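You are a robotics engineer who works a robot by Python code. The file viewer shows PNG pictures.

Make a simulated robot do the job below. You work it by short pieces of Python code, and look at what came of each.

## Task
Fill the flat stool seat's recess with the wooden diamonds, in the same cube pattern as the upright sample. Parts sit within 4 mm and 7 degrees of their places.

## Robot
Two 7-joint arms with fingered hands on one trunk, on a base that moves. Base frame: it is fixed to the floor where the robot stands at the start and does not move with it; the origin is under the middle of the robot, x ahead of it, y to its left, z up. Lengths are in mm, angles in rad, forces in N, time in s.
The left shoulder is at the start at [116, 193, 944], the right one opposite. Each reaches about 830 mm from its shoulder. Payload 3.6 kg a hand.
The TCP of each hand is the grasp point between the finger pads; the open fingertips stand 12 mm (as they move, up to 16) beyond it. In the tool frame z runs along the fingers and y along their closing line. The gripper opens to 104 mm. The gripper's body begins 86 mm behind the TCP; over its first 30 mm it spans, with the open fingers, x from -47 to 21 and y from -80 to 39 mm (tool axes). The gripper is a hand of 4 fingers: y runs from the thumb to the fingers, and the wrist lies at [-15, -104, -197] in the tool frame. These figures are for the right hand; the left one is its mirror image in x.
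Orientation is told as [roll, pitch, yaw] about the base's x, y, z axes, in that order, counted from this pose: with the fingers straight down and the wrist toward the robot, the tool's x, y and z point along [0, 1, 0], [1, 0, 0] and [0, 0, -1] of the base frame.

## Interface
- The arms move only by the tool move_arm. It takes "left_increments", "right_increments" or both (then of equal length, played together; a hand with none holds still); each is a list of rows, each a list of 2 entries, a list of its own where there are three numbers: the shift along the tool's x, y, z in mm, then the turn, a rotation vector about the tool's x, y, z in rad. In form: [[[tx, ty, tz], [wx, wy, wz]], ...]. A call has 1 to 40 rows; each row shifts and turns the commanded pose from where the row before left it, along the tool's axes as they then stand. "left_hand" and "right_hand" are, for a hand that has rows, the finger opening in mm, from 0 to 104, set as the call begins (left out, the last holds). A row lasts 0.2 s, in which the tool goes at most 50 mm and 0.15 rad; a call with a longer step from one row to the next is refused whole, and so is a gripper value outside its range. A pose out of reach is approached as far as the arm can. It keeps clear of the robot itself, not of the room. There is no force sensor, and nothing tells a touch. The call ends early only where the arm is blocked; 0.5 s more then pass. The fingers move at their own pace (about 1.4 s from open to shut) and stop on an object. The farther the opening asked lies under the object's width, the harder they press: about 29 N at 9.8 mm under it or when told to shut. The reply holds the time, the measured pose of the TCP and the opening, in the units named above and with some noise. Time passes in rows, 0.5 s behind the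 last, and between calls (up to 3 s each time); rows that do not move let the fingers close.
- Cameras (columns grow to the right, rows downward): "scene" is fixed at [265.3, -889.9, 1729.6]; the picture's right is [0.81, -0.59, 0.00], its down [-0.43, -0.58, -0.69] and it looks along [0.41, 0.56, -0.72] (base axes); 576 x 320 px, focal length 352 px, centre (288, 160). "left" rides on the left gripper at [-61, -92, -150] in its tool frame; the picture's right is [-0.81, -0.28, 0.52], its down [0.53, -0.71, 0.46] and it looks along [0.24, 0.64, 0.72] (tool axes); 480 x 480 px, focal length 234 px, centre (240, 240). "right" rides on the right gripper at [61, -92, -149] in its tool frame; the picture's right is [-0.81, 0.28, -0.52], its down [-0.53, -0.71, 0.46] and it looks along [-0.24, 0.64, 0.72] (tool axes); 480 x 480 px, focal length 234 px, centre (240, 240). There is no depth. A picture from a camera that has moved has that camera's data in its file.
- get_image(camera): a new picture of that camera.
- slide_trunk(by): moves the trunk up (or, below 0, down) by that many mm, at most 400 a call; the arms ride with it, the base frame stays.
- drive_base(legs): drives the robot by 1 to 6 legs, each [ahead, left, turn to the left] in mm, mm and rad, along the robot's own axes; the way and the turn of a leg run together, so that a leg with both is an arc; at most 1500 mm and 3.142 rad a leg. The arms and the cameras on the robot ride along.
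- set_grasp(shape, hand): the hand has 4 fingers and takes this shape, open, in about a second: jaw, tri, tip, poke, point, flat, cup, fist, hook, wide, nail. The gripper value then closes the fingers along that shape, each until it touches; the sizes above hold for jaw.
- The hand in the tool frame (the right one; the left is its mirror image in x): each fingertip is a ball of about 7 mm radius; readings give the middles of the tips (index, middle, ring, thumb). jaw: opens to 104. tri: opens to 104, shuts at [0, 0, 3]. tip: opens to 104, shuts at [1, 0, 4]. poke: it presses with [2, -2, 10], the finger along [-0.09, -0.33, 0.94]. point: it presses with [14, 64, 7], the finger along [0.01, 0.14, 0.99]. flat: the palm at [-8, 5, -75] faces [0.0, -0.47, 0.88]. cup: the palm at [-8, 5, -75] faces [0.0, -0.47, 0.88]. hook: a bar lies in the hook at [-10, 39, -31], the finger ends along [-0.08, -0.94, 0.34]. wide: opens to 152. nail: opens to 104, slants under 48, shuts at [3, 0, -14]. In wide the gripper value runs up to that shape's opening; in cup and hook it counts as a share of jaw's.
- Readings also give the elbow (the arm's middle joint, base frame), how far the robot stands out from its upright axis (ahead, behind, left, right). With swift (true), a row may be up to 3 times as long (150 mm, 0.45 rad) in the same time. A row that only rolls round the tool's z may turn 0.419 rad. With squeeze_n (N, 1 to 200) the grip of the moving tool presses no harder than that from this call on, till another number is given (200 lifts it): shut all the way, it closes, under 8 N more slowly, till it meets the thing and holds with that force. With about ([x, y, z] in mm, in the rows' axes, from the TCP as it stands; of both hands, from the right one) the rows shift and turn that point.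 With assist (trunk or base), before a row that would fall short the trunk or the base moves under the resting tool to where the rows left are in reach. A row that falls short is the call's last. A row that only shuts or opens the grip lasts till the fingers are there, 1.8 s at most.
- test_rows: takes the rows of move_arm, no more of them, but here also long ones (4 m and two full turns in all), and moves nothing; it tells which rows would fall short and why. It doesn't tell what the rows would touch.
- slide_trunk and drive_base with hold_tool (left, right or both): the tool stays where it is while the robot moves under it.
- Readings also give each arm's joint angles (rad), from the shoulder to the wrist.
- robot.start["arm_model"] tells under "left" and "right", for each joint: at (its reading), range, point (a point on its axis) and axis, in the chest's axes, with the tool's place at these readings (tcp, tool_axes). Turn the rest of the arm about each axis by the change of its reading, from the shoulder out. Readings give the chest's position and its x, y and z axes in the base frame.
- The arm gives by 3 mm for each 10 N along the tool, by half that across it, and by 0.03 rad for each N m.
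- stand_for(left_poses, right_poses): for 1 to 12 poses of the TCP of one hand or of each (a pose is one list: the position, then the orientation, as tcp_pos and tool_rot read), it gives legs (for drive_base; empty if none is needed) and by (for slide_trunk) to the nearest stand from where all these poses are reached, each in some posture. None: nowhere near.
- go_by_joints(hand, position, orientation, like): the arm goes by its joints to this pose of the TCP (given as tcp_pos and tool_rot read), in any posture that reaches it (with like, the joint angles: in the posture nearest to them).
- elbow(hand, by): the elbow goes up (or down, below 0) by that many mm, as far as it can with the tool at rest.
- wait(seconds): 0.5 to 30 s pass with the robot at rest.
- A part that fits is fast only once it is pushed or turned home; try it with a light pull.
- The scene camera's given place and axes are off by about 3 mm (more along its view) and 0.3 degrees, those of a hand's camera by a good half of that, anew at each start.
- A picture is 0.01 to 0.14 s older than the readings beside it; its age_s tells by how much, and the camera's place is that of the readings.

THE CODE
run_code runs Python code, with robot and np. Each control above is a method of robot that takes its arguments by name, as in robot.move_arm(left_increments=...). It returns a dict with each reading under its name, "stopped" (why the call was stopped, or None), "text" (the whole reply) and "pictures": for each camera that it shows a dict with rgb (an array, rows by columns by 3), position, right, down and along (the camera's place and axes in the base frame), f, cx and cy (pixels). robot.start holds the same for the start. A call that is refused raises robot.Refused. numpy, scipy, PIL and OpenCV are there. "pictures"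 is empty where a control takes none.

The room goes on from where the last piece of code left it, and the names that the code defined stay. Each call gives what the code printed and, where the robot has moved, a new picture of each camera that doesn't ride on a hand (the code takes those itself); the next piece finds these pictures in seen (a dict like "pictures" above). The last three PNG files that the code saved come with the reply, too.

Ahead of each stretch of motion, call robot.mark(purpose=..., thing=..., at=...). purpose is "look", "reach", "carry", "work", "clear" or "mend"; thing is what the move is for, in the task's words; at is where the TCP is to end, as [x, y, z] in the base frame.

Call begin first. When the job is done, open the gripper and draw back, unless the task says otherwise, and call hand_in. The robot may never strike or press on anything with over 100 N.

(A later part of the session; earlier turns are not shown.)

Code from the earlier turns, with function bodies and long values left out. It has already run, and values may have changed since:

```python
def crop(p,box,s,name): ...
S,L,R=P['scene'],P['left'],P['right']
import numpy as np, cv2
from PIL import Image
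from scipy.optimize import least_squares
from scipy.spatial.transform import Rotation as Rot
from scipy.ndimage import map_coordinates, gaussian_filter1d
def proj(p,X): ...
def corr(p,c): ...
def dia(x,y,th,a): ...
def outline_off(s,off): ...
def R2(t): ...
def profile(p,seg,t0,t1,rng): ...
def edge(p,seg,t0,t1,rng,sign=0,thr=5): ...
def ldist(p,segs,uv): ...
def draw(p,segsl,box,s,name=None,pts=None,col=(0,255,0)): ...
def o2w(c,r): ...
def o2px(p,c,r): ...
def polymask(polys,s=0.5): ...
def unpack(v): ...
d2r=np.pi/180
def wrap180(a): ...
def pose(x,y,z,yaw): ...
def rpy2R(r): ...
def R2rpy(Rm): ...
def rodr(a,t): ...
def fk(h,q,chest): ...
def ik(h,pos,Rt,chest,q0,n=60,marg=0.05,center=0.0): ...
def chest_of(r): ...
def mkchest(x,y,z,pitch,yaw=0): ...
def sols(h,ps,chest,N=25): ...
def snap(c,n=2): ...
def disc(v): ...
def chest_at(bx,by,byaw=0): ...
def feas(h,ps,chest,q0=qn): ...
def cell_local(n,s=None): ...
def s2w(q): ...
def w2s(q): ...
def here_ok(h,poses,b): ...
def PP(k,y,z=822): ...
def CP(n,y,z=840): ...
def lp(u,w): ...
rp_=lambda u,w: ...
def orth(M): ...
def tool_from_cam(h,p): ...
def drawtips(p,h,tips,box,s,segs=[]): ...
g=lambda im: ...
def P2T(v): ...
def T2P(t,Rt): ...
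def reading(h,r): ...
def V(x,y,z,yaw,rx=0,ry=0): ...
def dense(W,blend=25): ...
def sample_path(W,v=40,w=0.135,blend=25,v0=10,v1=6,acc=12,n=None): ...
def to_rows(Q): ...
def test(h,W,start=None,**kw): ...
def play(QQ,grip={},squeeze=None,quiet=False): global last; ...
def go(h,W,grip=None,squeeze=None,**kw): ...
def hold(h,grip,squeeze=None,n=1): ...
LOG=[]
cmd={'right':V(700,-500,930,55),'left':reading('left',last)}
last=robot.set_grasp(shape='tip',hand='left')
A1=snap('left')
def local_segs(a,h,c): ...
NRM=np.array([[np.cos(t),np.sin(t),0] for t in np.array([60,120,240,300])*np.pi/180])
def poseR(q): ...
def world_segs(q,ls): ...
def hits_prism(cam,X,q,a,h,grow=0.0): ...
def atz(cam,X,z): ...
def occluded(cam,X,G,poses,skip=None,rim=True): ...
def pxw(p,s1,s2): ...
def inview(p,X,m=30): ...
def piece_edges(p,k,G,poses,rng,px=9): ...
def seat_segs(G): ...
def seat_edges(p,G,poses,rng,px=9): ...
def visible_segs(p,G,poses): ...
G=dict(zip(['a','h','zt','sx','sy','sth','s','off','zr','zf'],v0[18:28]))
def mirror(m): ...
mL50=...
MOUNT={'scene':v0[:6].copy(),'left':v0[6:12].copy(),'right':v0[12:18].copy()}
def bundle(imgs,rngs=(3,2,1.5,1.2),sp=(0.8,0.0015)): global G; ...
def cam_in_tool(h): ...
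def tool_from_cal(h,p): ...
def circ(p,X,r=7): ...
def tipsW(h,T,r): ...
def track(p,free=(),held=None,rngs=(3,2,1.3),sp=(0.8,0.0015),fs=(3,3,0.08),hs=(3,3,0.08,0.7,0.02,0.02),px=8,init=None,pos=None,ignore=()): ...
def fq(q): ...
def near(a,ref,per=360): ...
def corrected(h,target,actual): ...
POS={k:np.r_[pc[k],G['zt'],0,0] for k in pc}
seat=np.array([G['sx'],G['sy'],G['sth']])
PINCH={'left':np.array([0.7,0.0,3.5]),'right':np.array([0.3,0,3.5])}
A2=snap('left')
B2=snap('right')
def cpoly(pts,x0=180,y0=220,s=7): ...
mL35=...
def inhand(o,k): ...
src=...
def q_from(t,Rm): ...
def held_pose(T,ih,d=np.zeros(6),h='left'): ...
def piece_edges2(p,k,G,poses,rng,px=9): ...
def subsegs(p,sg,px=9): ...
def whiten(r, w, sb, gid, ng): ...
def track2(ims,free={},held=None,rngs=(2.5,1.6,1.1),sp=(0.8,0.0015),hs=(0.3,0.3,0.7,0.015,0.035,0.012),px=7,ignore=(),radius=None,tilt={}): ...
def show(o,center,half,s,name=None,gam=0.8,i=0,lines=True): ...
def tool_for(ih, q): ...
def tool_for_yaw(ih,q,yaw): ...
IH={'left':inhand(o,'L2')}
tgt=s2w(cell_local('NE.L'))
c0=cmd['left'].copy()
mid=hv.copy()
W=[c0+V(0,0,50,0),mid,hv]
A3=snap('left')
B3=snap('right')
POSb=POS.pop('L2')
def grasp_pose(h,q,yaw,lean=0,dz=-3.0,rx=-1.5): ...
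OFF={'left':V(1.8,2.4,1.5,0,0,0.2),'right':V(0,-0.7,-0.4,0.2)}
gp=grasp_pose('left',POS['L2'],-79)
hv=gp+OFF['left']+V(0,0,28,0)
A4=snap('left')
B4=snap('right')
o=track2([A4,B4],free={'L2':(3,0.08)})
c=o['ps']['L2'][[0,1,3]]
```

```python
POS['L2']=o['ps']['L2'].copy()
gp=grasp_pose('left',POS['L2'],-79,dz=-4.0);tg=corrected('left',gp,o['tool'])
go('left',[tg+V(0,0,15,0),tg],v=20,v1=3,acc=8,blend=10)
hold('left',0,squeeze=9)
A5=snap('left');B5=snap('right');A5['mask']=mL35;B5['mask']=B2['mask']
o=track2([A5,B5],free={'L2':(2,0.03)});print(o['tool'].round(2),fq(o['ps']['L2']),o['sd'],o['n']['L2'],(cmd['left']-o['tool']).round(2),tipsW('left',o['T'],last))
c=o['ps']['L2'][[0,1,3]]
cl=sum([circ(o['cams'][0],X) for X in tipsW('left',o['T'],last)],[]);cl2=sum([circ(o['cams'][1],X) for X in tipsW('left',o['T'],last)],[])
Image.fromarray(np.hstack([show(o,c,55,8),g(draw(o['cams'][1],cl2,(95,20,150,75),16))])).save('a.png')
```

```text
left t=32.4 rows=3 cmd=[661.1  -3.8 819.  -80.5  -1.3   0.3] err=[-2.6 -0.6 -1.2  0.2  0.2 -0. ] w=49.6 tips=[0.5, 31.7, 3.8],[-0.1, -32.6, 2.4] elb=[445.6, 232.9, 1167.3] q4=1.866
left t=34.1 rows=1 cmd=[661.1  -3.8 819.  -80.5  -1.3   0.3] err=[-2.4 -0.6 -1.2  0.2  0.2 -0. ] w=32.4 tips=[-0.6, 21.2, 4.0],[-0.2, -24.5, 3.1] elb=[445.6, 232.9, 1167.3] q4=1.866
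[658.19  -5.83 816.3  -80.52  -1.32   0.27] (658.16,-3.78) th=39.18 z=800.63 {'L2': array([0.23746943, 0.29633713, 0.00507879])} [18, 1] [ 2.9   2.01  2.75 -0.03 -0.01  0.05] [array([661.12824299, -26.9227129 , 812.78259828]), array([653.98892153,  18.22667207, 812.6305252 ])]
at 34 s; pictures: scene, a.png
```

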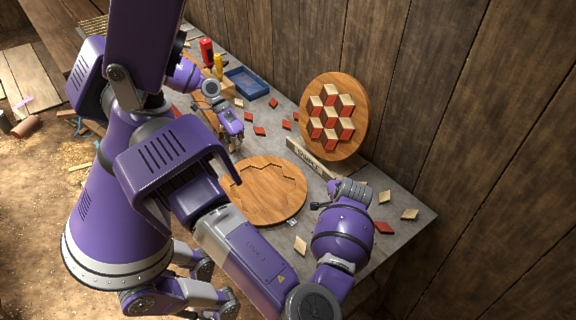

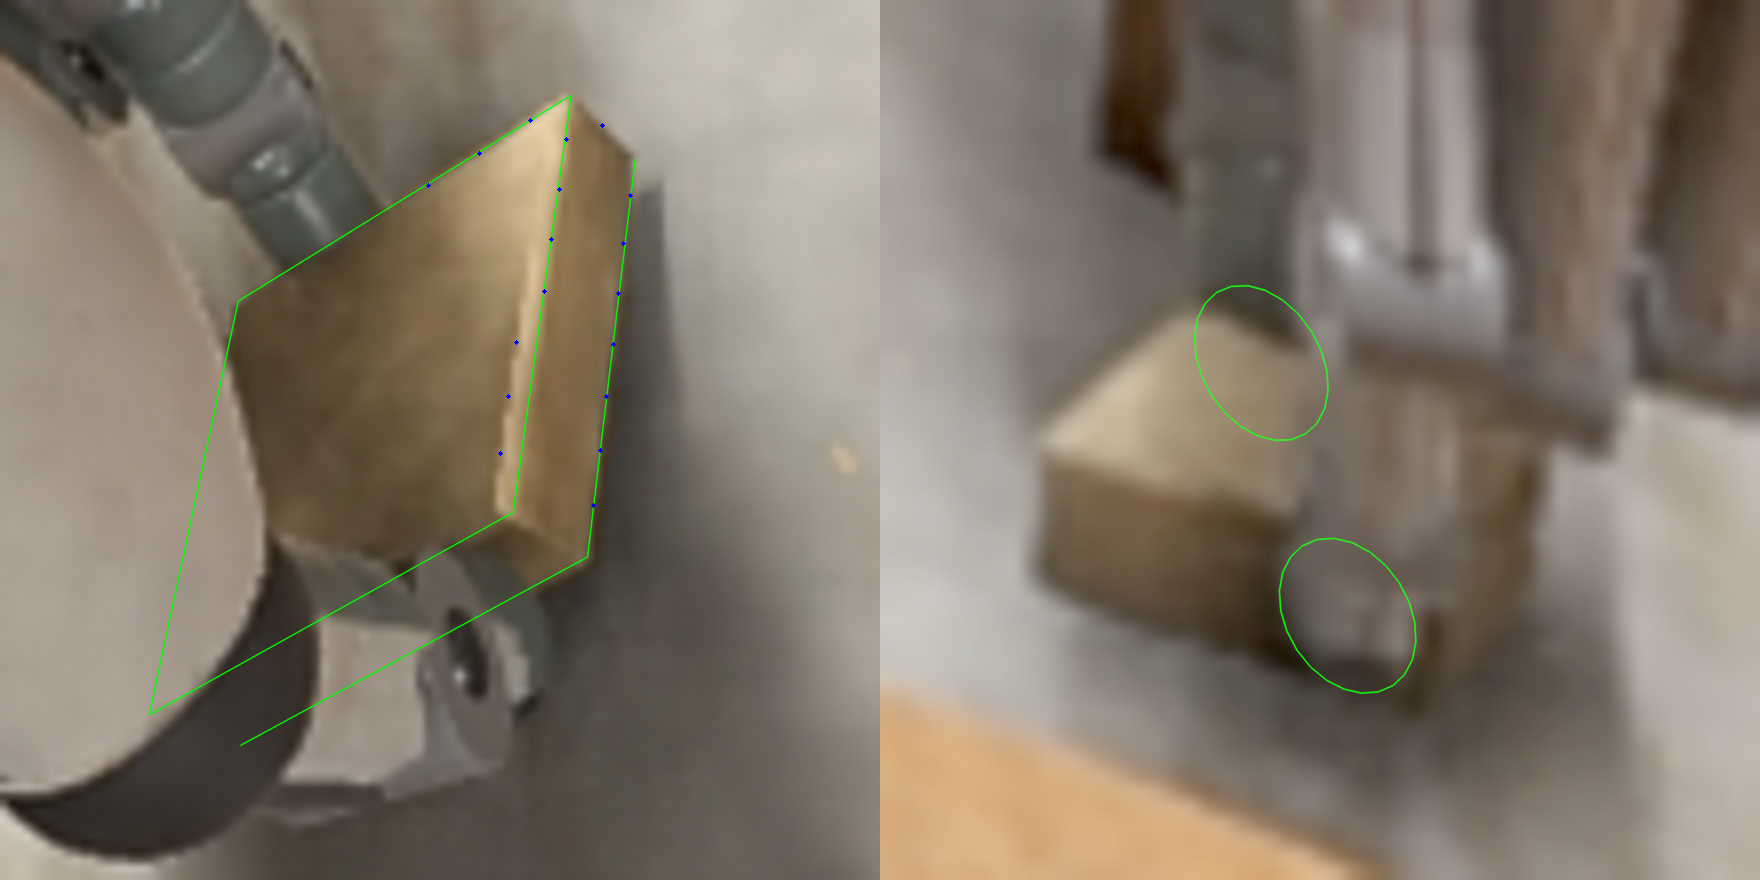

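```python
IH={'left':inhand(o,'L2')};print(IH['left'][0]);o5=o
robot.mark(purpose='carry',thing='light wooden diamond',at=[float(tgt[0]),float(tgt[1]),836.])
go('left',[cmd['left']+V(0,0,24,0)],v=10,v0=4,v1=6,acc=5)
A6=snap('left');B6=snap('right');A6['mask']=mL35;B6['mask']=R['mask'].copy();B6['mask'][0:50,125:165]=True
POSb=POS.pop('L2')
o=track2([A6,B6],held=('L2',IH['left']),hs=(0.5,0.5,1.5,0.03,0.05,0.02));print(o['tool'].round(2),fq(o['ps']['L2']),o['rms'],o['d'].round(3),o['sd'],o['n']['L2'])
c=o['ps']['L2'][[0,1,3]]
Image.fromarray(np.hstack([show(o,c,55,8),show(o,c,27,16,i=1)[:880,:880] if False else cv2.resize(show(o,c,27,16,i=1),(880,880))])).save('a.png')
Image.fromarray(np.hstack([draw(A5,[],(190,230,300,350),7),draw(A6,[],(190,230,300,350),7)])).save('b.png')
```

```text
[ 0.22982721 -2.38968459 15.61401485]
left t=35.4 rows=3 cmd=[661.1  -3.8 843.  -80.5  -1.3   0.3] err=[-2.2  0.3 -1.2  0.2  0.2  0. ] w=32.0 tips=[-0.5, 21.2, 3.4],[-0.2, -24.5, 3.1] elb=[440.2, 240.7, 1173.1] q4=1.92
[659.07  -5.65 840.47 -80.47  -1.31   0.3 ] (659.20,-3.31) th=40.21 z=825.65 tilt=(0.5,-1.4) 0.13968182969803689 [-0.055 -0.171 -0.833  0.005  0.025 -0.017] {'L2': array([0.19923786, 0.23176722, 0.30766715, 0.01375043, 0.01365057, 0.00618369])} [30, 11]
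at 36 s; pictures: scene, a.png, b.png
```

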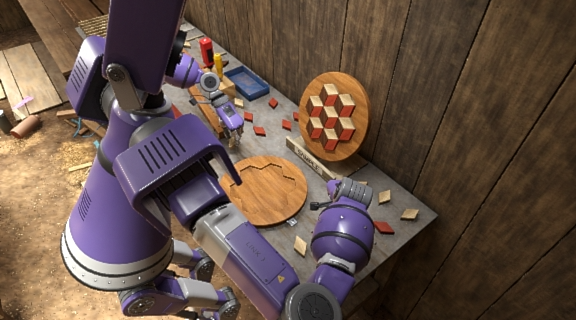

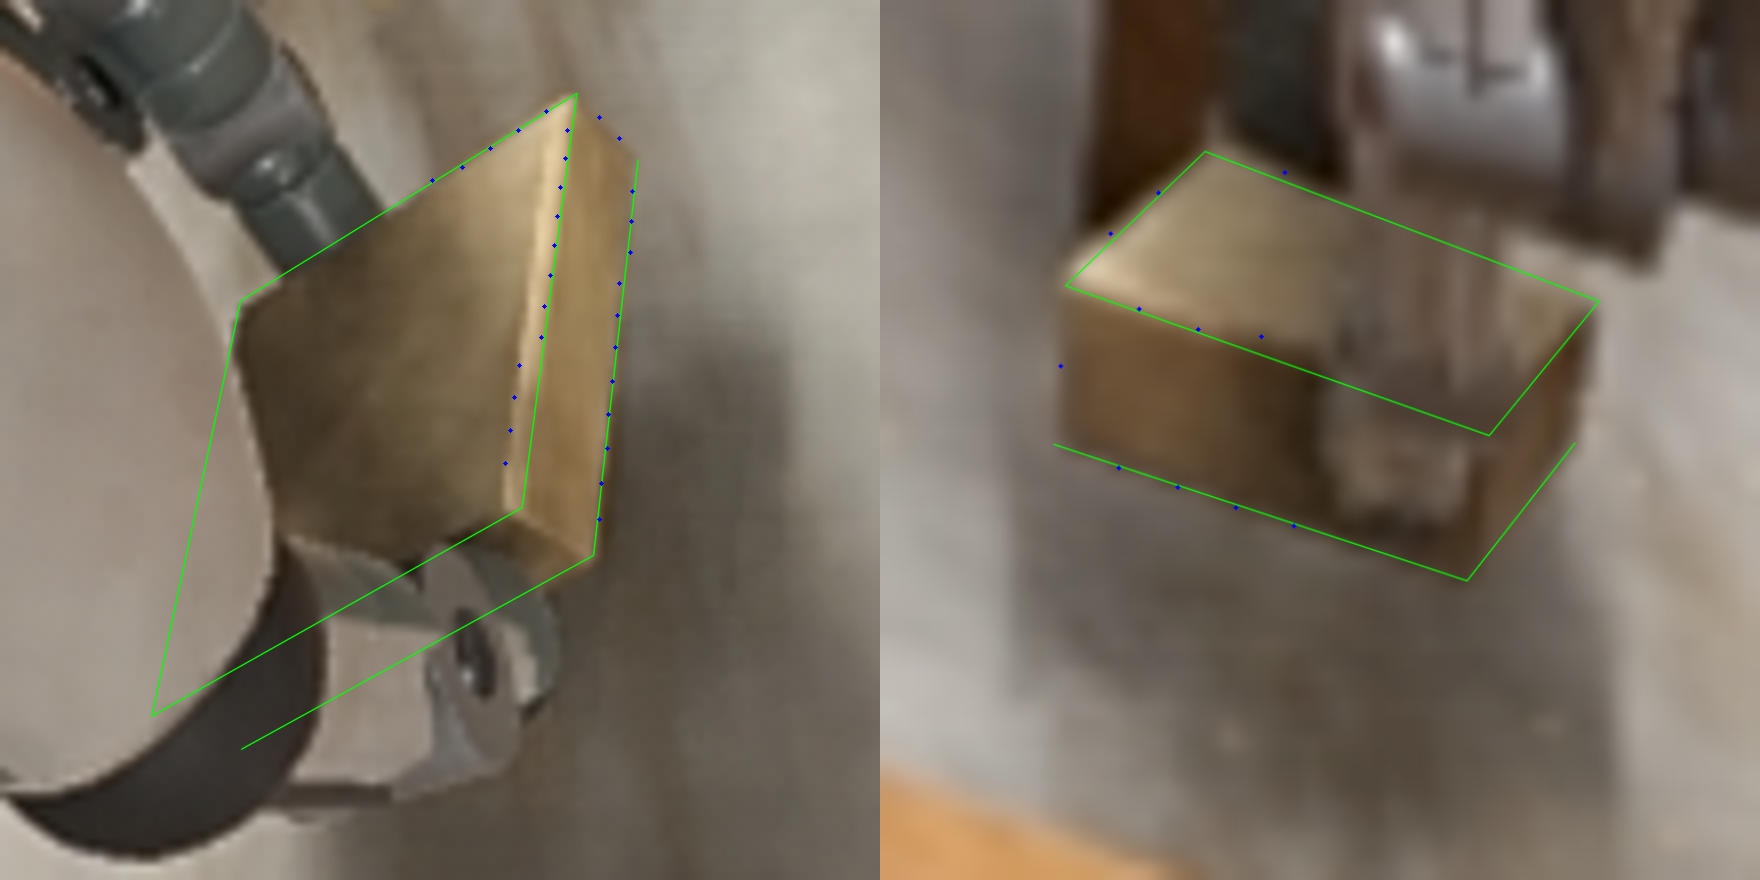

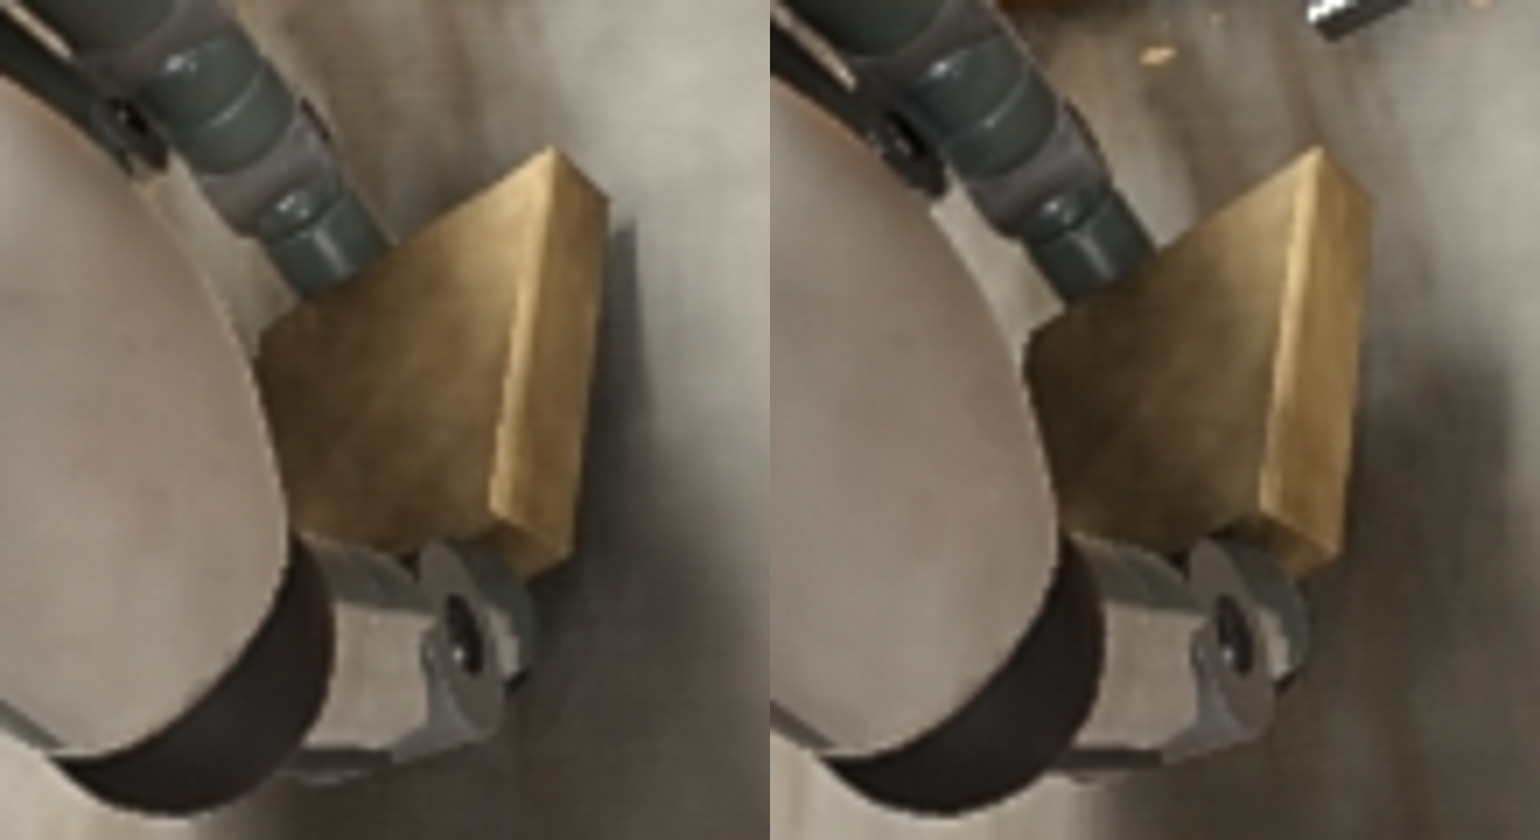

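```python
src=r'''
def edge_outer(p,seg,t0,t1,rng,sn,wc):
    r=profile(p,seg,t0,t1,rng+wc*0.6)
    if r is None: return None
    os_,v,m,n=r;gq=gaussian_filter1d(v,4,axis=0,order=1,mode='nearest')*8
    Gd=np.maximum(-sn*gq.sum(1)/1.732,0)
    pk=[i for i in range(1,len(Gd)-1) if Gd[i]>=Gd[i-1] and Gd[i]>Gd[i+1] and -rng-wc<=sn*os_[i]<=rng and Gd[i]>3.5]
    if not pk: return None
    i=max(pk,key=lambda i:Gd[i]**0.6*np.exp(-0.5*(os_[i]/(rng*0.7+0.3*wc))**2))
    o=os_[i]+0.125*0.5*(Gd[i-1]-Gd[i+1])/(Gd[i-1]-2*Gd[i]+Gd[i+1]+1e-9)
    return m+o*n,Gd[i]
def piece_edges2(p,k,G,poses,rng,px=9):
    q=poses[k];out=[]
    if not inview(p,np.array([q[0],q[1],q[3]])): return out
    sg=world_segs(q,local_segs(G['a'],G['h'],G['c']));Rm=poseR(q);cam=p['position'];lst=[]
    face=[(Rm@NRM[i])@(cam-sg[8+i].mean(0))>0 for i in range(4)]
    for i in range(4):
        wc=pxw(p,sg[4+i],sg[i])
        if face[i]:
            w=pxw(p,sg[4+i],sg[8+i])
            sn=np.sign(ldist(p,sg[4+i][None],proj(p,sg[8+i].mean(0))[None])[0])
            if w>2.5: lst+=[(8+i,0.2,0,0),(4+i,0.2+0.15*wc+(0.3 if wc<1.2 else 0)*wc,sn,wc)]
            else: lst+=[(4+i,0.3+0.4*max(w,wc),0,0)]
        else:
            up=(Rm@(NRM[i]+[0,0,1]))@(cam-sg[i].mean(0))>0
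            lst.append(((4+i) if up else i,0.18+(0.25*wc if up else 0),0,0))
        if face[i]!=face[i-1] and np.linalg.norm(np.diff(proj(p,sg[12+i]),axis=0))>7: lst.append((12+i,0.35,0,0))
    for e,sb,sn,wc in lst:
        ss,Lp=subsegs(p,sg[e],px)
        if Lp<6: continue
        for t0,t1 in ss:
            X=sg[e,0]+np.outer([t0,(t0+t1)/2,t1],sg[e,1]-sg[e,0])
            if occluded(cam,X,G,poses,k).any(): continue
            r=edge_outer(p,sg[e],t0,t1,rng,sn,wc) if sn else edge(p,sg[e],t0,t1,rng,0,thr=3.5)
            if r: out.append((e,*r[0],min(1,r[1]/16),sb))
    return out
'''
open('trk3.py','w').write(src);exec(src)
def cp7(pts): return cpoly(pts,190,230,7)
mL35=polymask([[(0,440),(320,350),(375,365),(425,430)]+cp7([(240,0),(320,100),(345,165),(392,240),(315,298),(255,245),(170,180),(250,330),(280,450),(292,520),(400,548),(440,535),(490,555),(530,600),(540,660),(500,740),(330,790),(170,825),(40,770)])+[(305,625),(190,750),(50,960),(0,960)]])
MASK_35={'left':mL35,'right':mirror(mL35)}
A5['mask']=A6['mask']=mL35;POS['L2']=POSb
o=track2([A5,B5],free={'L2':(2,0.03)},px=5);print(fq(o['ps']['L2']),o['sd'],o['n']['L2']);IH={'left':inhand(o,'L2')};c=o['ps']['L2'][[0,1,3]];a=show(o,c,55,8);POS.pop('L2')
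o=track2([A6,B6],held=('L2',IH['left']),hs=(0.5,0.5,1.5,0.03,0.05,0.02));print(fq(o['ps']['L2']),o['d'].round(3),o['sd'],o['n']['L2'])
Image.fromarray(np.hstack([a,show(o,o['ps']['L2'][[0,1,3]],55,8)])).save('a.png')
hv=tool_for_yaw(IH['left'],[tgt[0]-2.5,tgt[1]+0.5,tgt[2],G['zr']+6],-28);hv=corrected('left',hv,o['tool']);mid=hv.copy();mid[2]=866
go('left',[cmd['left']+V(5,-20,20,0),mid,hv],blend=[15,20])
A7=snap('left');B7=snap('right');A7['mask']=mL35;B7['mask']=R['mask']|polymask([[(280,0),(480,0),(480,250),(420,310),(380,300),(320,280)]])
o=track2([A7,B7],held=('L2',IH['left']));print(o['tool'].round(2),fq(o['ps']['L2']),o['rms'],o['d'].round(3),o['sd'],o['n']['L2'],o['sdc'],(cmd['left']-o['tool']).round(2))
c=o['ps']['L2'][[0,1,3]]
Image.fromarray(np.hstack([show(o,c,70,6),show(o,c,42,10,i=1)])).save('b.png')
```

```text
(658.15,-3.54) th=39.25 z=800.63 {'L2': array([0.23137545, 0.25612336, 0.00313407])} [26, 1]
(659.08,-2.94) th=40.50 z=825.49 tilt=(0.6,-0.4) [ 0.069 -0.334 -0.659  0.008  0.008 -0.021] {'L2': array([0.19470864, 0.20724498, 0.29363095, 0.01081551, 0.0097258 , 0.00578519])} [32, 11]
left t=40.2 rows=11 cmd=[ 720.7 -273.4  848.4  -28.    -1.4    0.3] err=[-1.7  0.6 -0.8  0.1  0.4 -0.2] w=32.0 tips=[-0.5, 21.2, 3.4],[0.9, -24.5, 3.1] elb=[559.8, 69.9, 1032.9] q4=2.039
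[ 720.48 -275.07  846.32  -27.88   -1.11   -0.05] (718.49,-273.10) th=91.97 z=831.15 tilt=(0.6,0.3) 0.11742917984749557 [ 0.385 -0.31  -0.472  0.007  0.013 -0.002] {'L2': array([0.18151255, 0.21939262, 0.36983007, 0.00979904, 0.01177728, 0.00656102])} [31, 16] [0.19089426 0.11187285 0.08038166 0.00040639 0.00078969 0.00036456] [ 0.24  1.7   2.12 -0.16 -0.24  0.36]
at 40 s; pictures: scene, a.png, b.png
```

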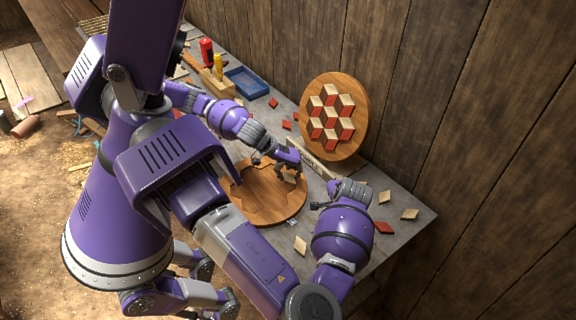

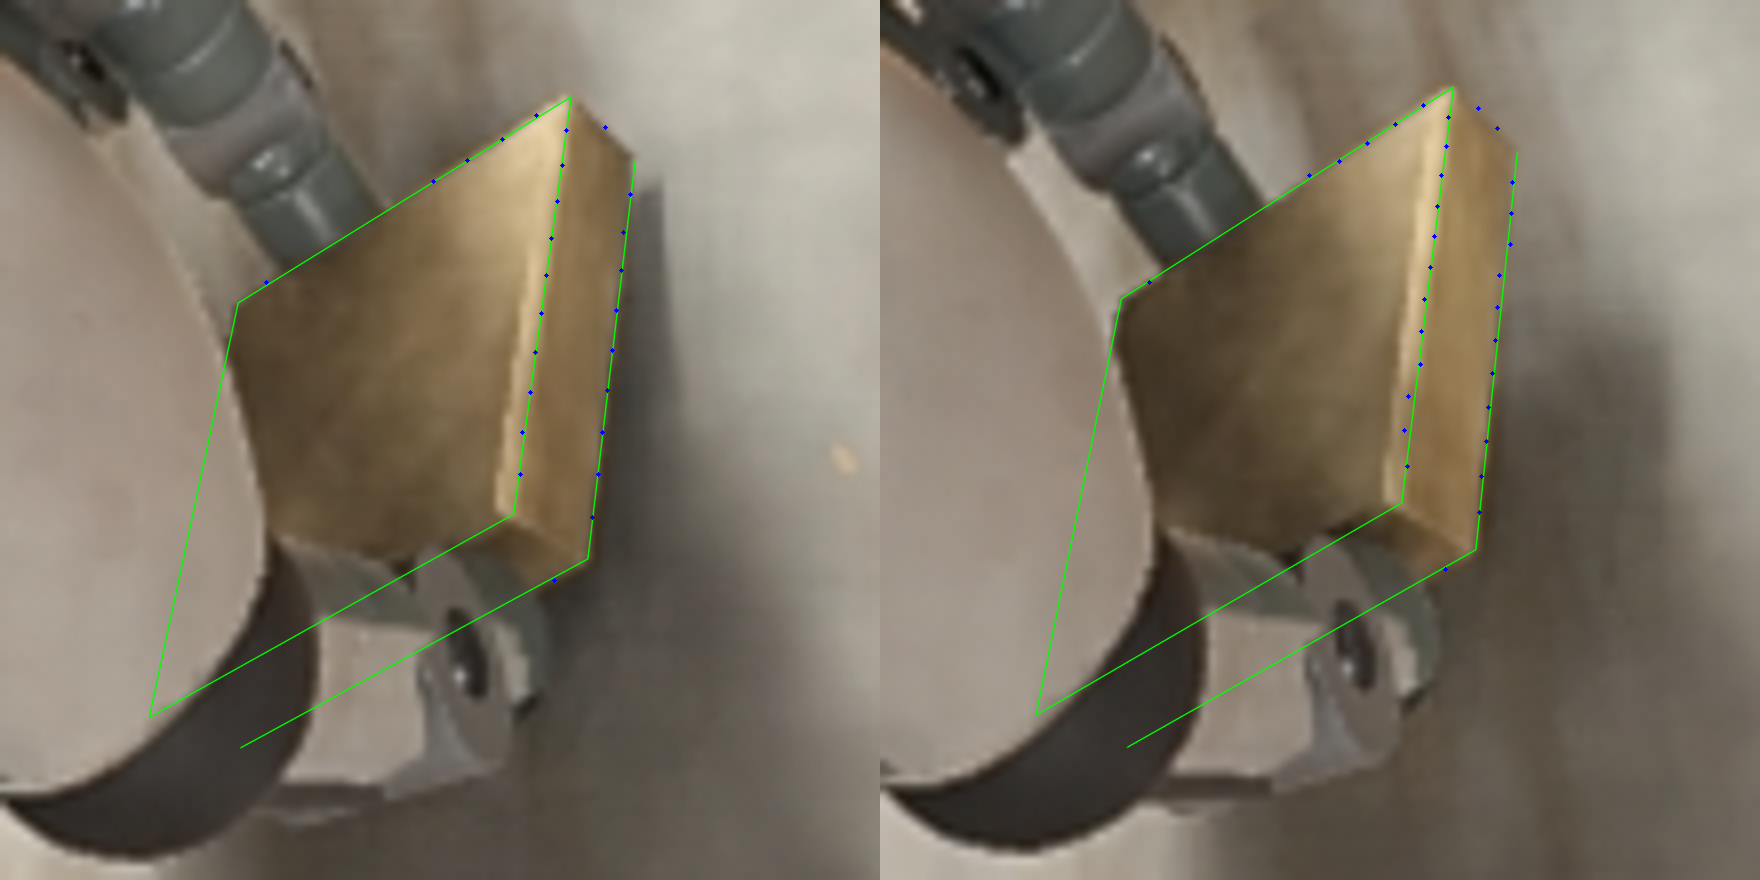

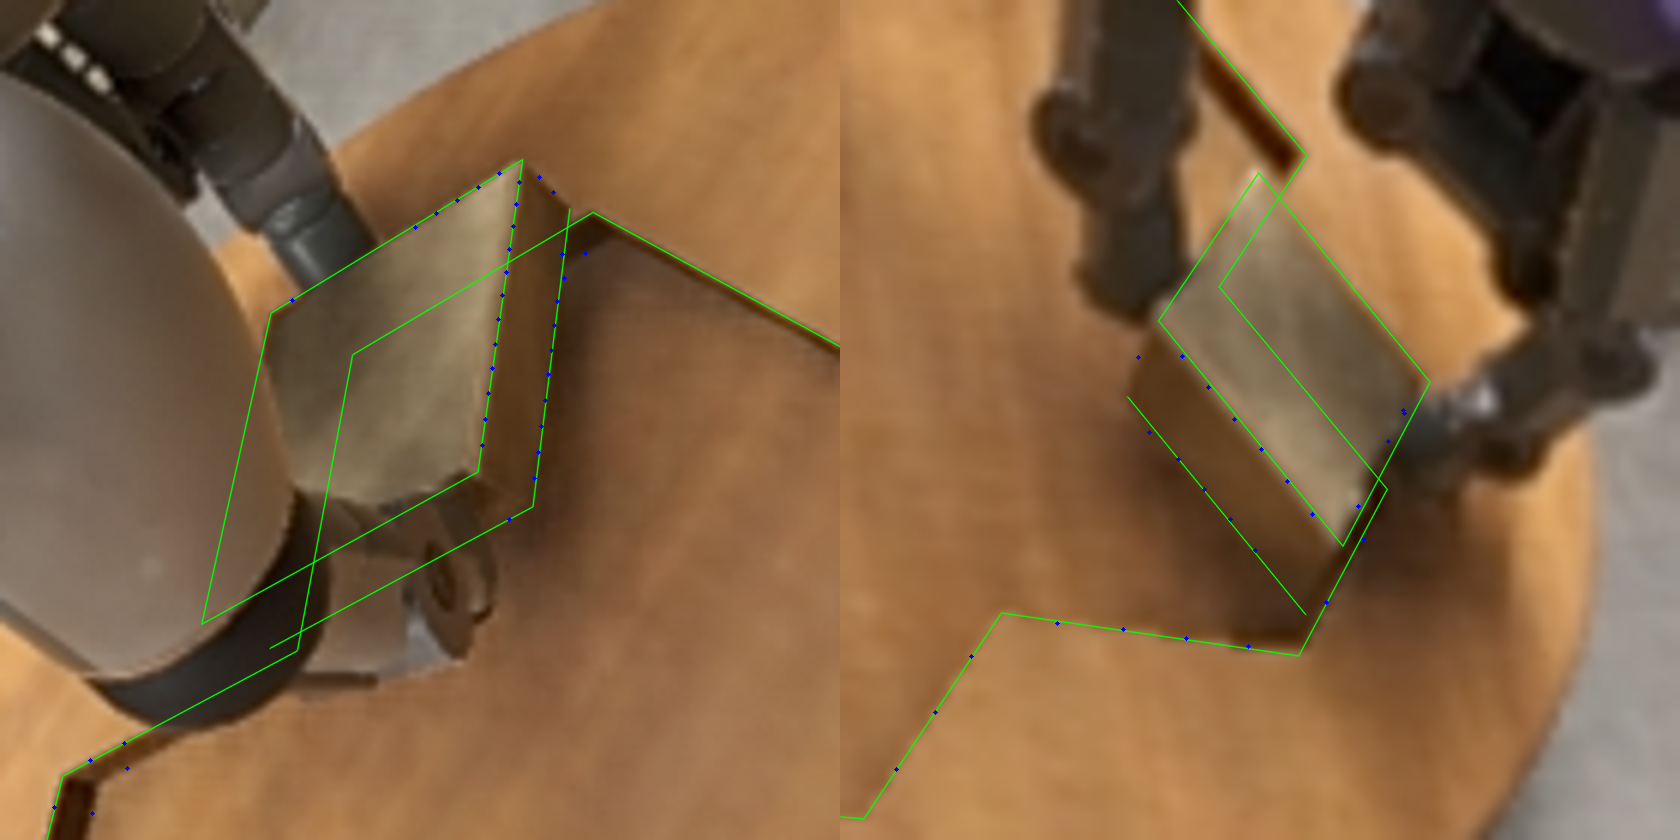

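```python
src=r'''
def sep(A,B):
    """signed distance of two convex polygons (SAT, with vertex distances)"""
    best=-1e9
    for Pn,Qn in ((A,B),(B,A)):
        d=np.roll(Pn,-1,0)-Pn;n=np.c_[d[:,1],-d[:,0]]/np.linalg.norm(d,axis=1)[:,None]
        best=max(best,((Qn[None]-Pn[:,None])*n[:,None]).sum(-1).min(1).max())
    return best
def poly(q): return dia(q[0],q[1],q[2],G['a'])
def wall_blocks():
    Vv=outline_off(G['s'],G['off'])@R2(G['sth']).T+[G['sx'],G['sy']];out=[]
    for i in range(18):
        a,b=Vv[i],Vv[(i+1)%18];d=(b-a)/np.linalg.norm(b-a);n=np.array([d[1],-d[0]])
        out.append(np.array([b,a,(a+b)/2+n*12]))
    return out
def gaps(q,placed=None):
    A=poly(q);g_={}
    for k in (placed if placed is not None else PLACED):
        if np.hypot(*(POS[k][:2]-q[:2]))<80: g_[PLACED[k]]=sep(A,poly(POS[k]))
    for i,Wb in enumerate(wall_blocks()):
        if np.hypot(*(Wb.mean(0)-q[:2]))<60: g_['w%d'%i]=sep(A,Wb)
    return g_
def fg(g_,lim=3.5): return ' '.join(f'{k}:{v:.2f}' for k,v in g_.items() if v<lim)
def cellw(n): return s2w(cell_local(n))
def dev(q,n):
    t=cellw(n);d=R2(-seat[2])@(q[:2]-t[:2]);return np.array([d[0],d[1],(np.degrees(q[2]-t[2])+90)%180-90])
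def atdev(n,dx,dy,dth=0):
    t=cellw(n);return np.r_[t[:2]+R2(seat[2])@[dx,dy],t[2]+dth*d2r]
def move_piece_cmd(h,o,k,q,z):
    """command that takes held piece k (as tracked in o) to planar pose q, bottom height z, keeping the tilt"""
    p=o['ps'][k];dth=(np.degrees(q[2]-p[2])+90)%180-90;t=o['tool'].copy()
    t[:2]=q[:2]+R2(dth*d2r)@(t[:2]-p[:2]);t[2]+=z-p[3];t[3]+=dth
    return corrected(h,t,o['tool'])
def tips_low(h,o,k):
    return [round(float(X[2]-7-o['ps'][k][3]),2) for X in tipsW(h,o['T'],last)]
'''
open('plan.py','w').write(src);exec(src)
PLACED={}
print(dev(o['ps']['L2'],'NE.L'),tips_low('left',o,'L2'))
q=atdev('NE.L',-2.3,0.4);print(fg(gaps(q)))
tg=move_piece_cmd('left',o,'L2',q,G['zf']+4.2)
go('left',[tg+V(0,0,7,0),tg],v=6,v0=3,v1=2,acc=3,blend=2,squeeze=4)
A8=snap('left');B8=snap('right');A8['mask']=mL35;B8['mask']=B7['mask']
o=track2([A8,B8],held=('L2',IH['left']),hs=(0.4,1.0,0.7,0.015,0.03,0.015));print(o['tool'].round(2),fq(o['ps']['L2']),o['rms'],o['d'].round(3),o['sd'],o['n']['L2'],(cmd['left']-o['tool']).round(2))
print(dev(o['ps']['L2'],'NE.L'),fg(gaps(o['ps']['L2'])))
c=o['ps']['L2'][[0,1,3]]
Image.fromarray(np.hstack([show(o,c,70,6),show(o,c,42,10,i=1)])).save('b.png')
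```

```text
[-0.86389414  1.27318845  0.18864287] [5.18, 4.59]
w12:1.30 w13:2.68 w14:2.28 w15:2.28
left t=43.4 rows=3 cmd=[ 719.3 -274.3  837.5  -28.2   -1.4    0.3] err=[-2.1  0.8  0.2  0.3  0.2 -0.3] w=29.7 tips=[-0.1, 21.2, 4.1],[-0.3, -25.0, 2.9] elb=[557.1, 70.2, 1031.4] q4=2.016
[ 719.58 -275.86  835.8   -27.93   -1.2     0.01] (717.02,-274.19) th=92.32 z=820.38 tilt=(0.2,-0.0) 0.12941732526012317 [-0.087 -0.798 -0.251 -0.002  0.008 -0.008] {'L2': array([0.20777128, 0.26183784, 0.36369292, 0.01080243, 0.01354598, 0.00677728])} [31, 21] [-0.27  1.56  1.74 -0.31 -0.16  0.3 ]
[-2.36735887  0.22902615  0.53139253] w12:1.13 w13:2.36 w14:2.32 w15:2.70
at 44 s; pictures: scene, b.png
```

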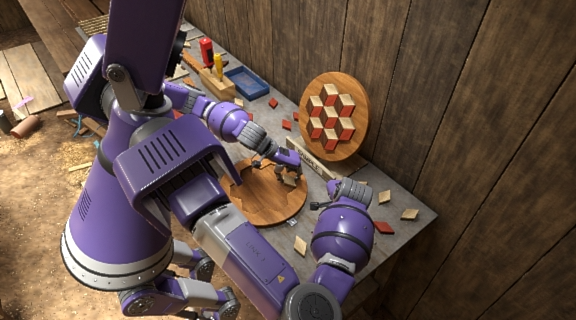

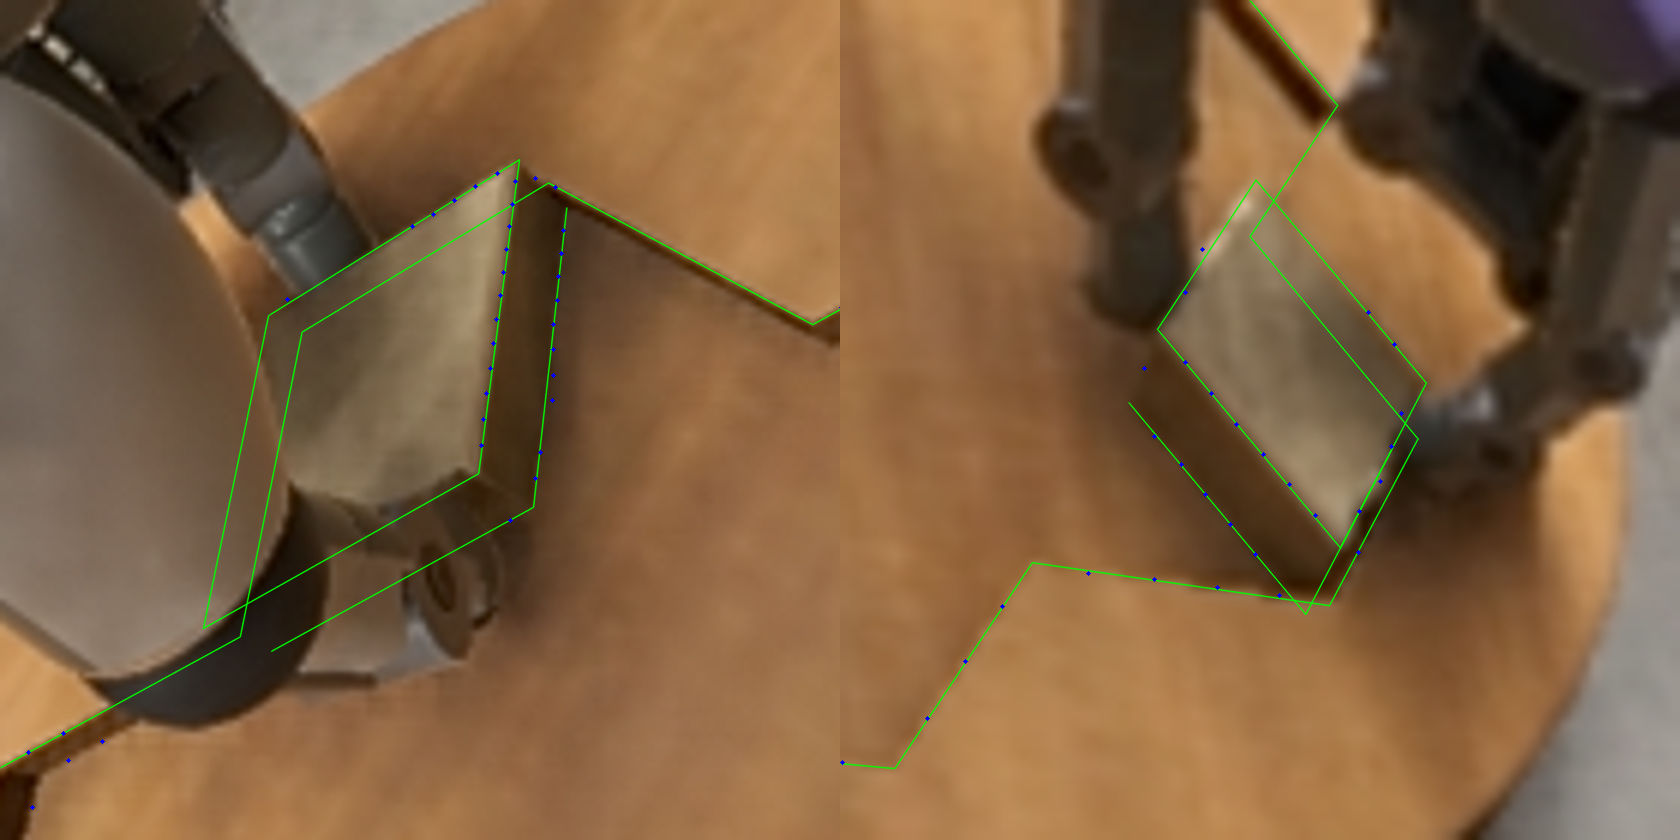

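```python
q=atdev('NE.L',-0.3,0.3);print(fg(gaps(q)))
tg=move_piece_cmd('left',o,'L2',q,G['zf']+3.9)
go('left',[tg],v=2,v0=2,v1=2)
A9=snap('left');A9['mask']=mL35
o=track2([A9],held=('L2',inhand(o,'L2')),hs=(0.2,0.2,0.2,0.005,0.005,0.005));print(dev(o['ps']['L2'],'NE.L'),fq(o['ps']['L2']),fg(gaps(o['ps']['L2'])))
robot.mark(purpose='clear',thing='light wooden diamond',at=[720,-275,870])
hold('left',46)
A10=snap('left');B10=snap('right');A10['mask']=mL35|mL50;B10['mask']=B7['mask']
POS['L2']=np.r_[o['ps']['L2'][:3],G['zf'],0,0];PLACED['L2']='NE.L'
o=track2([A10,B10],free={'L2':(1.5,0.03)},px=5);print(dev(o['ps']['L2'],'NE.L'),fq(o['ps']['L2']),fg(gaps(o['ps']['L2'],[])),o['sd'],o['res']['L2'])
c=o['ps']['L2'][[0,1,3]]
Image.fromarray(np.hstack([show(o,c,70,6),show(o,c,42,10,i=1)])).save('b.png')
```

```text
w12:1.20 w13:0.89 w14:0.59 w15:0.59
left t=46.3 rows=2 cmd=[ 721.4 -274.2  837.1  -28.8   -1.4    0.3] err=[-3.  -2.2 -1.2  0.1 -0.  -0.4] w=29.9 tips=[-0.1, 21.2, 4.1],[-0.3, -25.0, 2.9] elb=[555.2, 66.1, 1029.0] q4=2.012
[-1.89849712 -0.70207665 -0.22823011] (717.52,-275.11) th=91.56 z=820.07 tilt=(0.0,-0.2) w12:0.20 w13:1.74 w14:2.36 w15:2.35
left t=47.9 rows=1 cmd=[ 721.4 -274.2  837.1  -28.8   -1.4    0.3] err=[-2.3 -0.6 -0.6 -0.1  0.1 -0.3] w=49.1 tips=[0.4, 33.0, 4.5],[-0.1, -31.5, 2.6] elb=[557.0, 67.8, 1027.8] q4=2.009
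[-2.19470918  0.00424753 -0.93614263] (717.20,-274.41) th=90.85 z=816.06 w12:0.91 w13:2.22 w14:1.88 w15:1.88 {'L2': array([0.16173016, 0.26929459, 0.00270752])} 0.21079458470811327
at 48 s; pictures: scene, b.png
```

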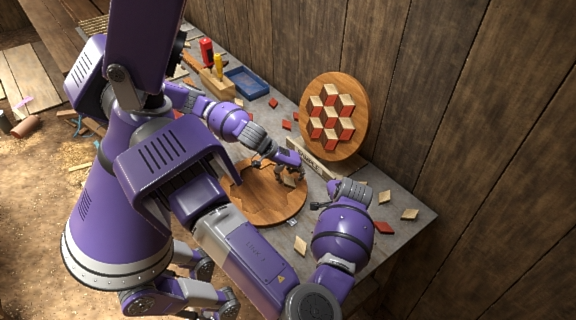

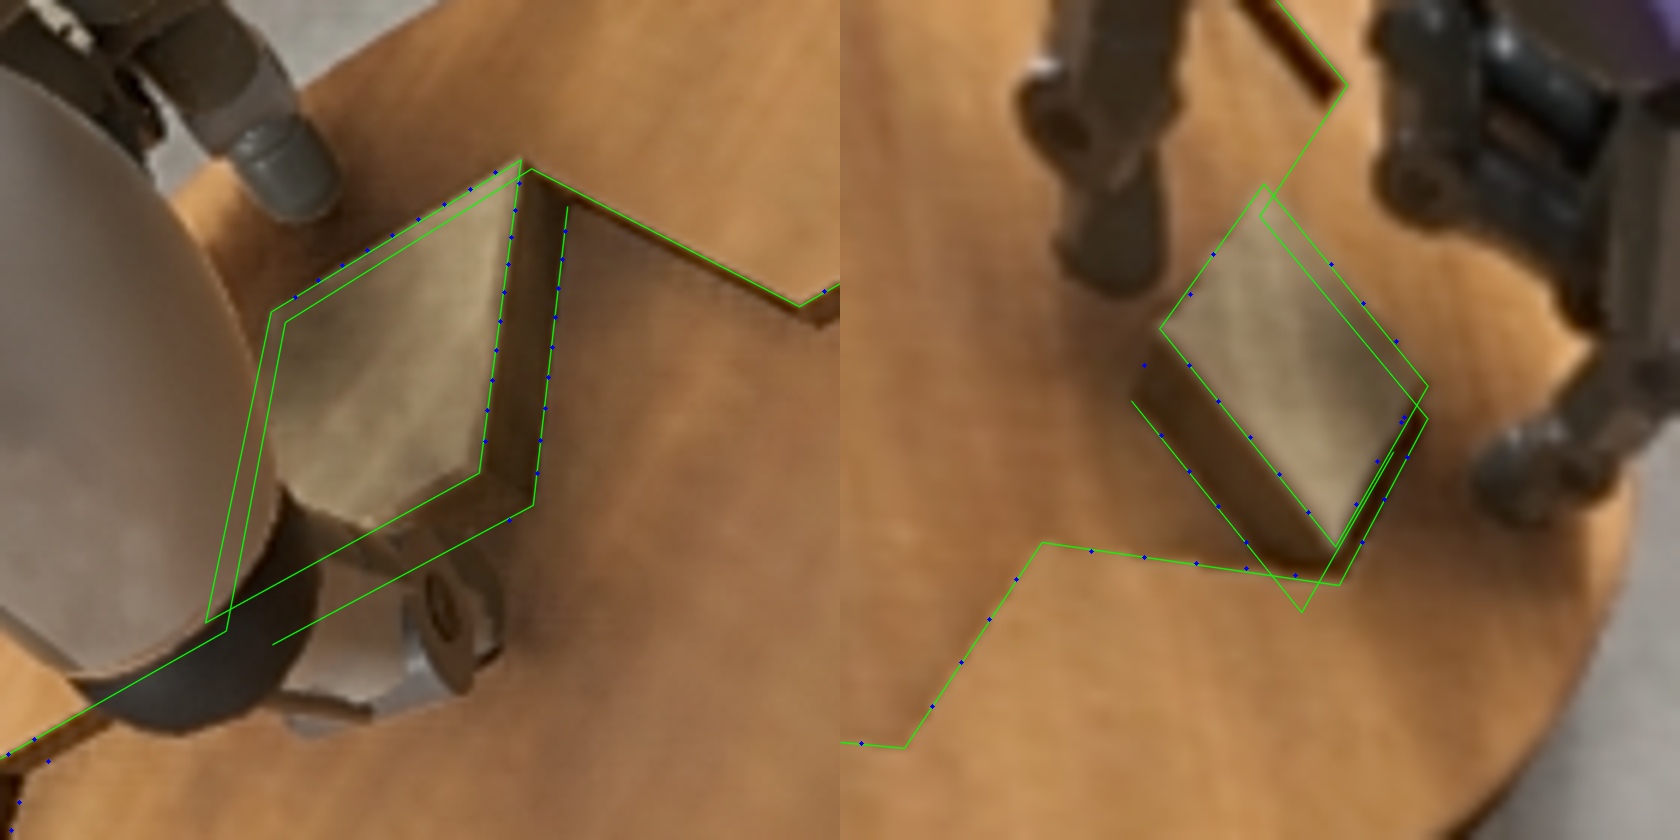

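```python
POS['L2']=o['ps']['L2'].copy()
print('A10',o['tool'].round(2),(cmd['left']-o['tool']).round(2),T2P(*tool_from_cam('left',A10)).round(2))
A11=snap('left');B11=snap('right');A11['mask']=A10['mask'];B11['mask']=B7['mask']
o=track2([A11,B11],free={'L2':(1.5,0.03)},px=5);print(dev(o['ps']['L2'],'NE.L'))
print('A11',o['tool'].round(2),(cmd['left']-o['tool']).round(2),T2P(*tool_from_cam('left',A11)).round(2))
for nm,p in [('A1',A1),('A2',A2),('A3',A3),('A4',A4),('A5',A5),('A6',A6),('A7',A7),('A8',A8),('A9',A9),('A10',A10)]:
    print(nm,T2P(*tool_from_cal('left',corr(p,MOUNT['left']+p['dc']))).round(2),T2P(*tool_from_cam('left',p)).round(2),p['age_s'])
for l in LOG: print(l[6],l[1].round(2),l[2].round(2),l[5])
print(last['text'])
```

```text
A10 [ 720.5  -276.78  834.82  -28.89   -1.38   -0.02] [0.86 2.6  2.31 0.12 0.02 0.32] [ 719.42 -277.26  835.2   -28.97   -1.42   -0.02]
[-2.22729149  0.05445674 -0.99920218]
A11 [ 720.68 -276.29  835.09  -28.89   -1.37   -0.02] [0.68 2.11 2.03 0.13 0.02 0.32] [ 718.15 -276.15  835.68  -28.9    -1.35   -0.03]
A1 [653.96  -9.11 860.42 -79.46  -0.2   -0.07] [654.64  -8.84 860.53 -79.47  -0.17  -0.05] 0.125
A2 [658.66  -7.25 820.75 -78.9    0.24  -0.33] [658.45  -7.39 820.61 -78.86   0.25  -0.37] 0.128
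A3 [ 719.51 -275.06  849.12  -27.35    0.12   -0.3 ] [ 717.95 -274.06  849.09  -27.36    0.19   -0.29] 0.131
A4 [657.54  -3.64 844.49 -79.99  -1.66  -0.13] [658.09  -3.85 844.54 -79.94  -1.64  -0.15] 0.105
A5 [658.16  -5.79 816.29 -80.51  -1.32   0.27] [658.65  -5.09 816.03 -80.5   -1.36   0.29] 0.128
A6 [659.06  -5.66 840.48 -80.47  -1.3    0.3 ] [659.5   -6.03 840.37 -80.47  -1.32   0.29] 0.108
A7 [ 720.48 -275.07  846.32  -27.88   -1.11   -0.05] [ 718.53 -274.88  845.77  -27.87   -1.1    -0.11] 0.132
A8 [ 719.58 -275.86  835.8   -27.93   -1.2     0.01] [ 718.56 -275.    835.92  -27.86   -1.2     0.06] 0.132
A9 [ 720.13 -276.81  835.61  -28.71   -1.41   -0.06] [ 719.06 -275.95  836.63  -28.88   -1.47   -0.07] 0.108
A10 [ 720.5  -276.78  834.82  -28.89   -1.38   -0.02] [ 719.42 -277.26  835.2   -28.97   -1.42   -0.02] 0.108
18.6 [656.4   -6.77 862.   -79.5    0.     0.  ] [654.8   -5.8  861.1  -79.41  -0.06  -0.06] [1.206, 1.37, -1.368, 1.99, 1.831, -0.74, -1.079]
20.0 [660.76  -4.85 822.01 -78.85   0.2    0.07] [658.3   -5.3  820.6  -78.9    0.34  -0.4 ] [1.147, 1.297, -1.386, 1.885, 1.824, -0.693, -1.136]
21.3 [660.76  -4.85 822.01 -78.85   0.2    0.07] [658.3   -5.3  820.8  -78.95   0.23  -0.23] [1.147, 1.297, -1.386, 1.885, 1.822, -0.693, -1.134]
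26.2 [ 720.01 -272.33  851.58  -27.27    0.2     0.07] [ 718.3  -273.9   850.1   -27.39    0.23   -0.34] [1.121, 0.506, -1.325, 2.037, 0.339, -1.304, 0.953]
29.1 [660.23  -2.28 847.02 -80.18  -1.5    0.2 ] [657.3   -2.4  844.3  -79.93  -1.6   -0.06] [1.216, 1.356, -1.407, 1.929, 1.915, -0.719, -1.196]
32.4 [661.1   -3.82 819.05 -80.54  -1.34   0.33] [658.5   -4.4  817.8  -80.38  -1.09   0.29] [1.213, 1.302, -1.475, 1.866, 1.915, -0.667, -1.25]
34.1 [661.1   -3.82 819.05 -80.54  -1.34   0.33] [658.7   -4.4  817.8  -80.38  -1.09   0.29] [1.213, 1.302, -1.475, 1.866, 1.915, -0.667, -1.248]
35.4 [661.1   -3.82 843.05 -80.54  -1.34   0.33] [658.9   -3.5  841.8  -80.38  -1.09   0.34] [1.243, 1.34, -1.449, 1.92, 1.904, -0.707, -1.199]
40.2 [ 720.72 -273.37  848.44  -28.05   -1.35    0.3 ] [ 719.   -272.8   847.6   -27.96   -0.92    0.06] [1.126, 0.518, -1.351, 2.039, 0.312, -1.274, 0.969]
43.4 [ 719.3  -274.29  837.54  -28.23   -1.35    0.3 ] [ 717.2 -273.5  837.7  -27.9   -1.2   -0. ] [1.108, 0.515, -1.358, 2.016, 0.29, -1.25, 0.969]
46.3 [ 721.35 -274.18  837.13  -28.77   -1.35    0.3 ] [ 718.4  -276.4   835.9   -28.71   -1.38   -0.11] [1.112, 0.517, -1.36, 2.012, 0.295, -1.232, 0.956]
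47.9 [ 721.35 -274.18  837.13  -28.77   -1.35    0.3 ] [ 719.1  -274.8   836.5   -28.82   -1.26   -0.  ] [1.112, 0.517, -1.36, 2.009, 0.295, -1.23, 0.955]
time_s: 47.9
left_tcp_pos: [719.1, -274.8, 836.5]
left_tool_rot: [0.0, -0.022, -0.503]
left_width: 49.1
left_shape: tip
left_fingertips: [[0.4, 33.0, 4.5], [8.3, -2.4, -47.5], [24.5, -6.5, -55.8], [-0.1, -31.5, 2.6]]
left_joint angles: [1.112, 0.517, -1.36, 2.009, 0.295, -1.23, 0.955]
left_elbow: [557.0, 67.8, 1027.8]
right_tcp_pos: [700.1, -500.0, 929.6]
right_tool_rot: [0.0, 0.001, 0.956]
right_width: 97.7
right_shape: tip
right_fingertips: [[0.5, 58.4, 1.9], [-9.1, -3.4, -47.2], [-25.0, -6.9, -55.2], [-0.1, -59.8, 2.5]]
right_joint angles: [0.602, 1.314, -0.456, 2.115, 1.482, -0.913, -0.407]
right_elbow: [407.7, -743.1, 1151.9]
left joints allow a turn about the tool's z of: [3.84, -1.571]
trunk travel left (down, up): [-463.0, 73.0]
robot x, y, heading: [304.8, -250.3, -0.001]
stands out: [462.0, 260.0, 386.0, 565.0]
chest position: [340.5, -252.8, 1243.7]
chest axes: [[0.9308, -0.0015, -0.3656], [0.0016, 1.0, 0.0], [0.3656, -0.0006, 0.9308]]
at 50 s; pictures: none, as the robot has not moved
```

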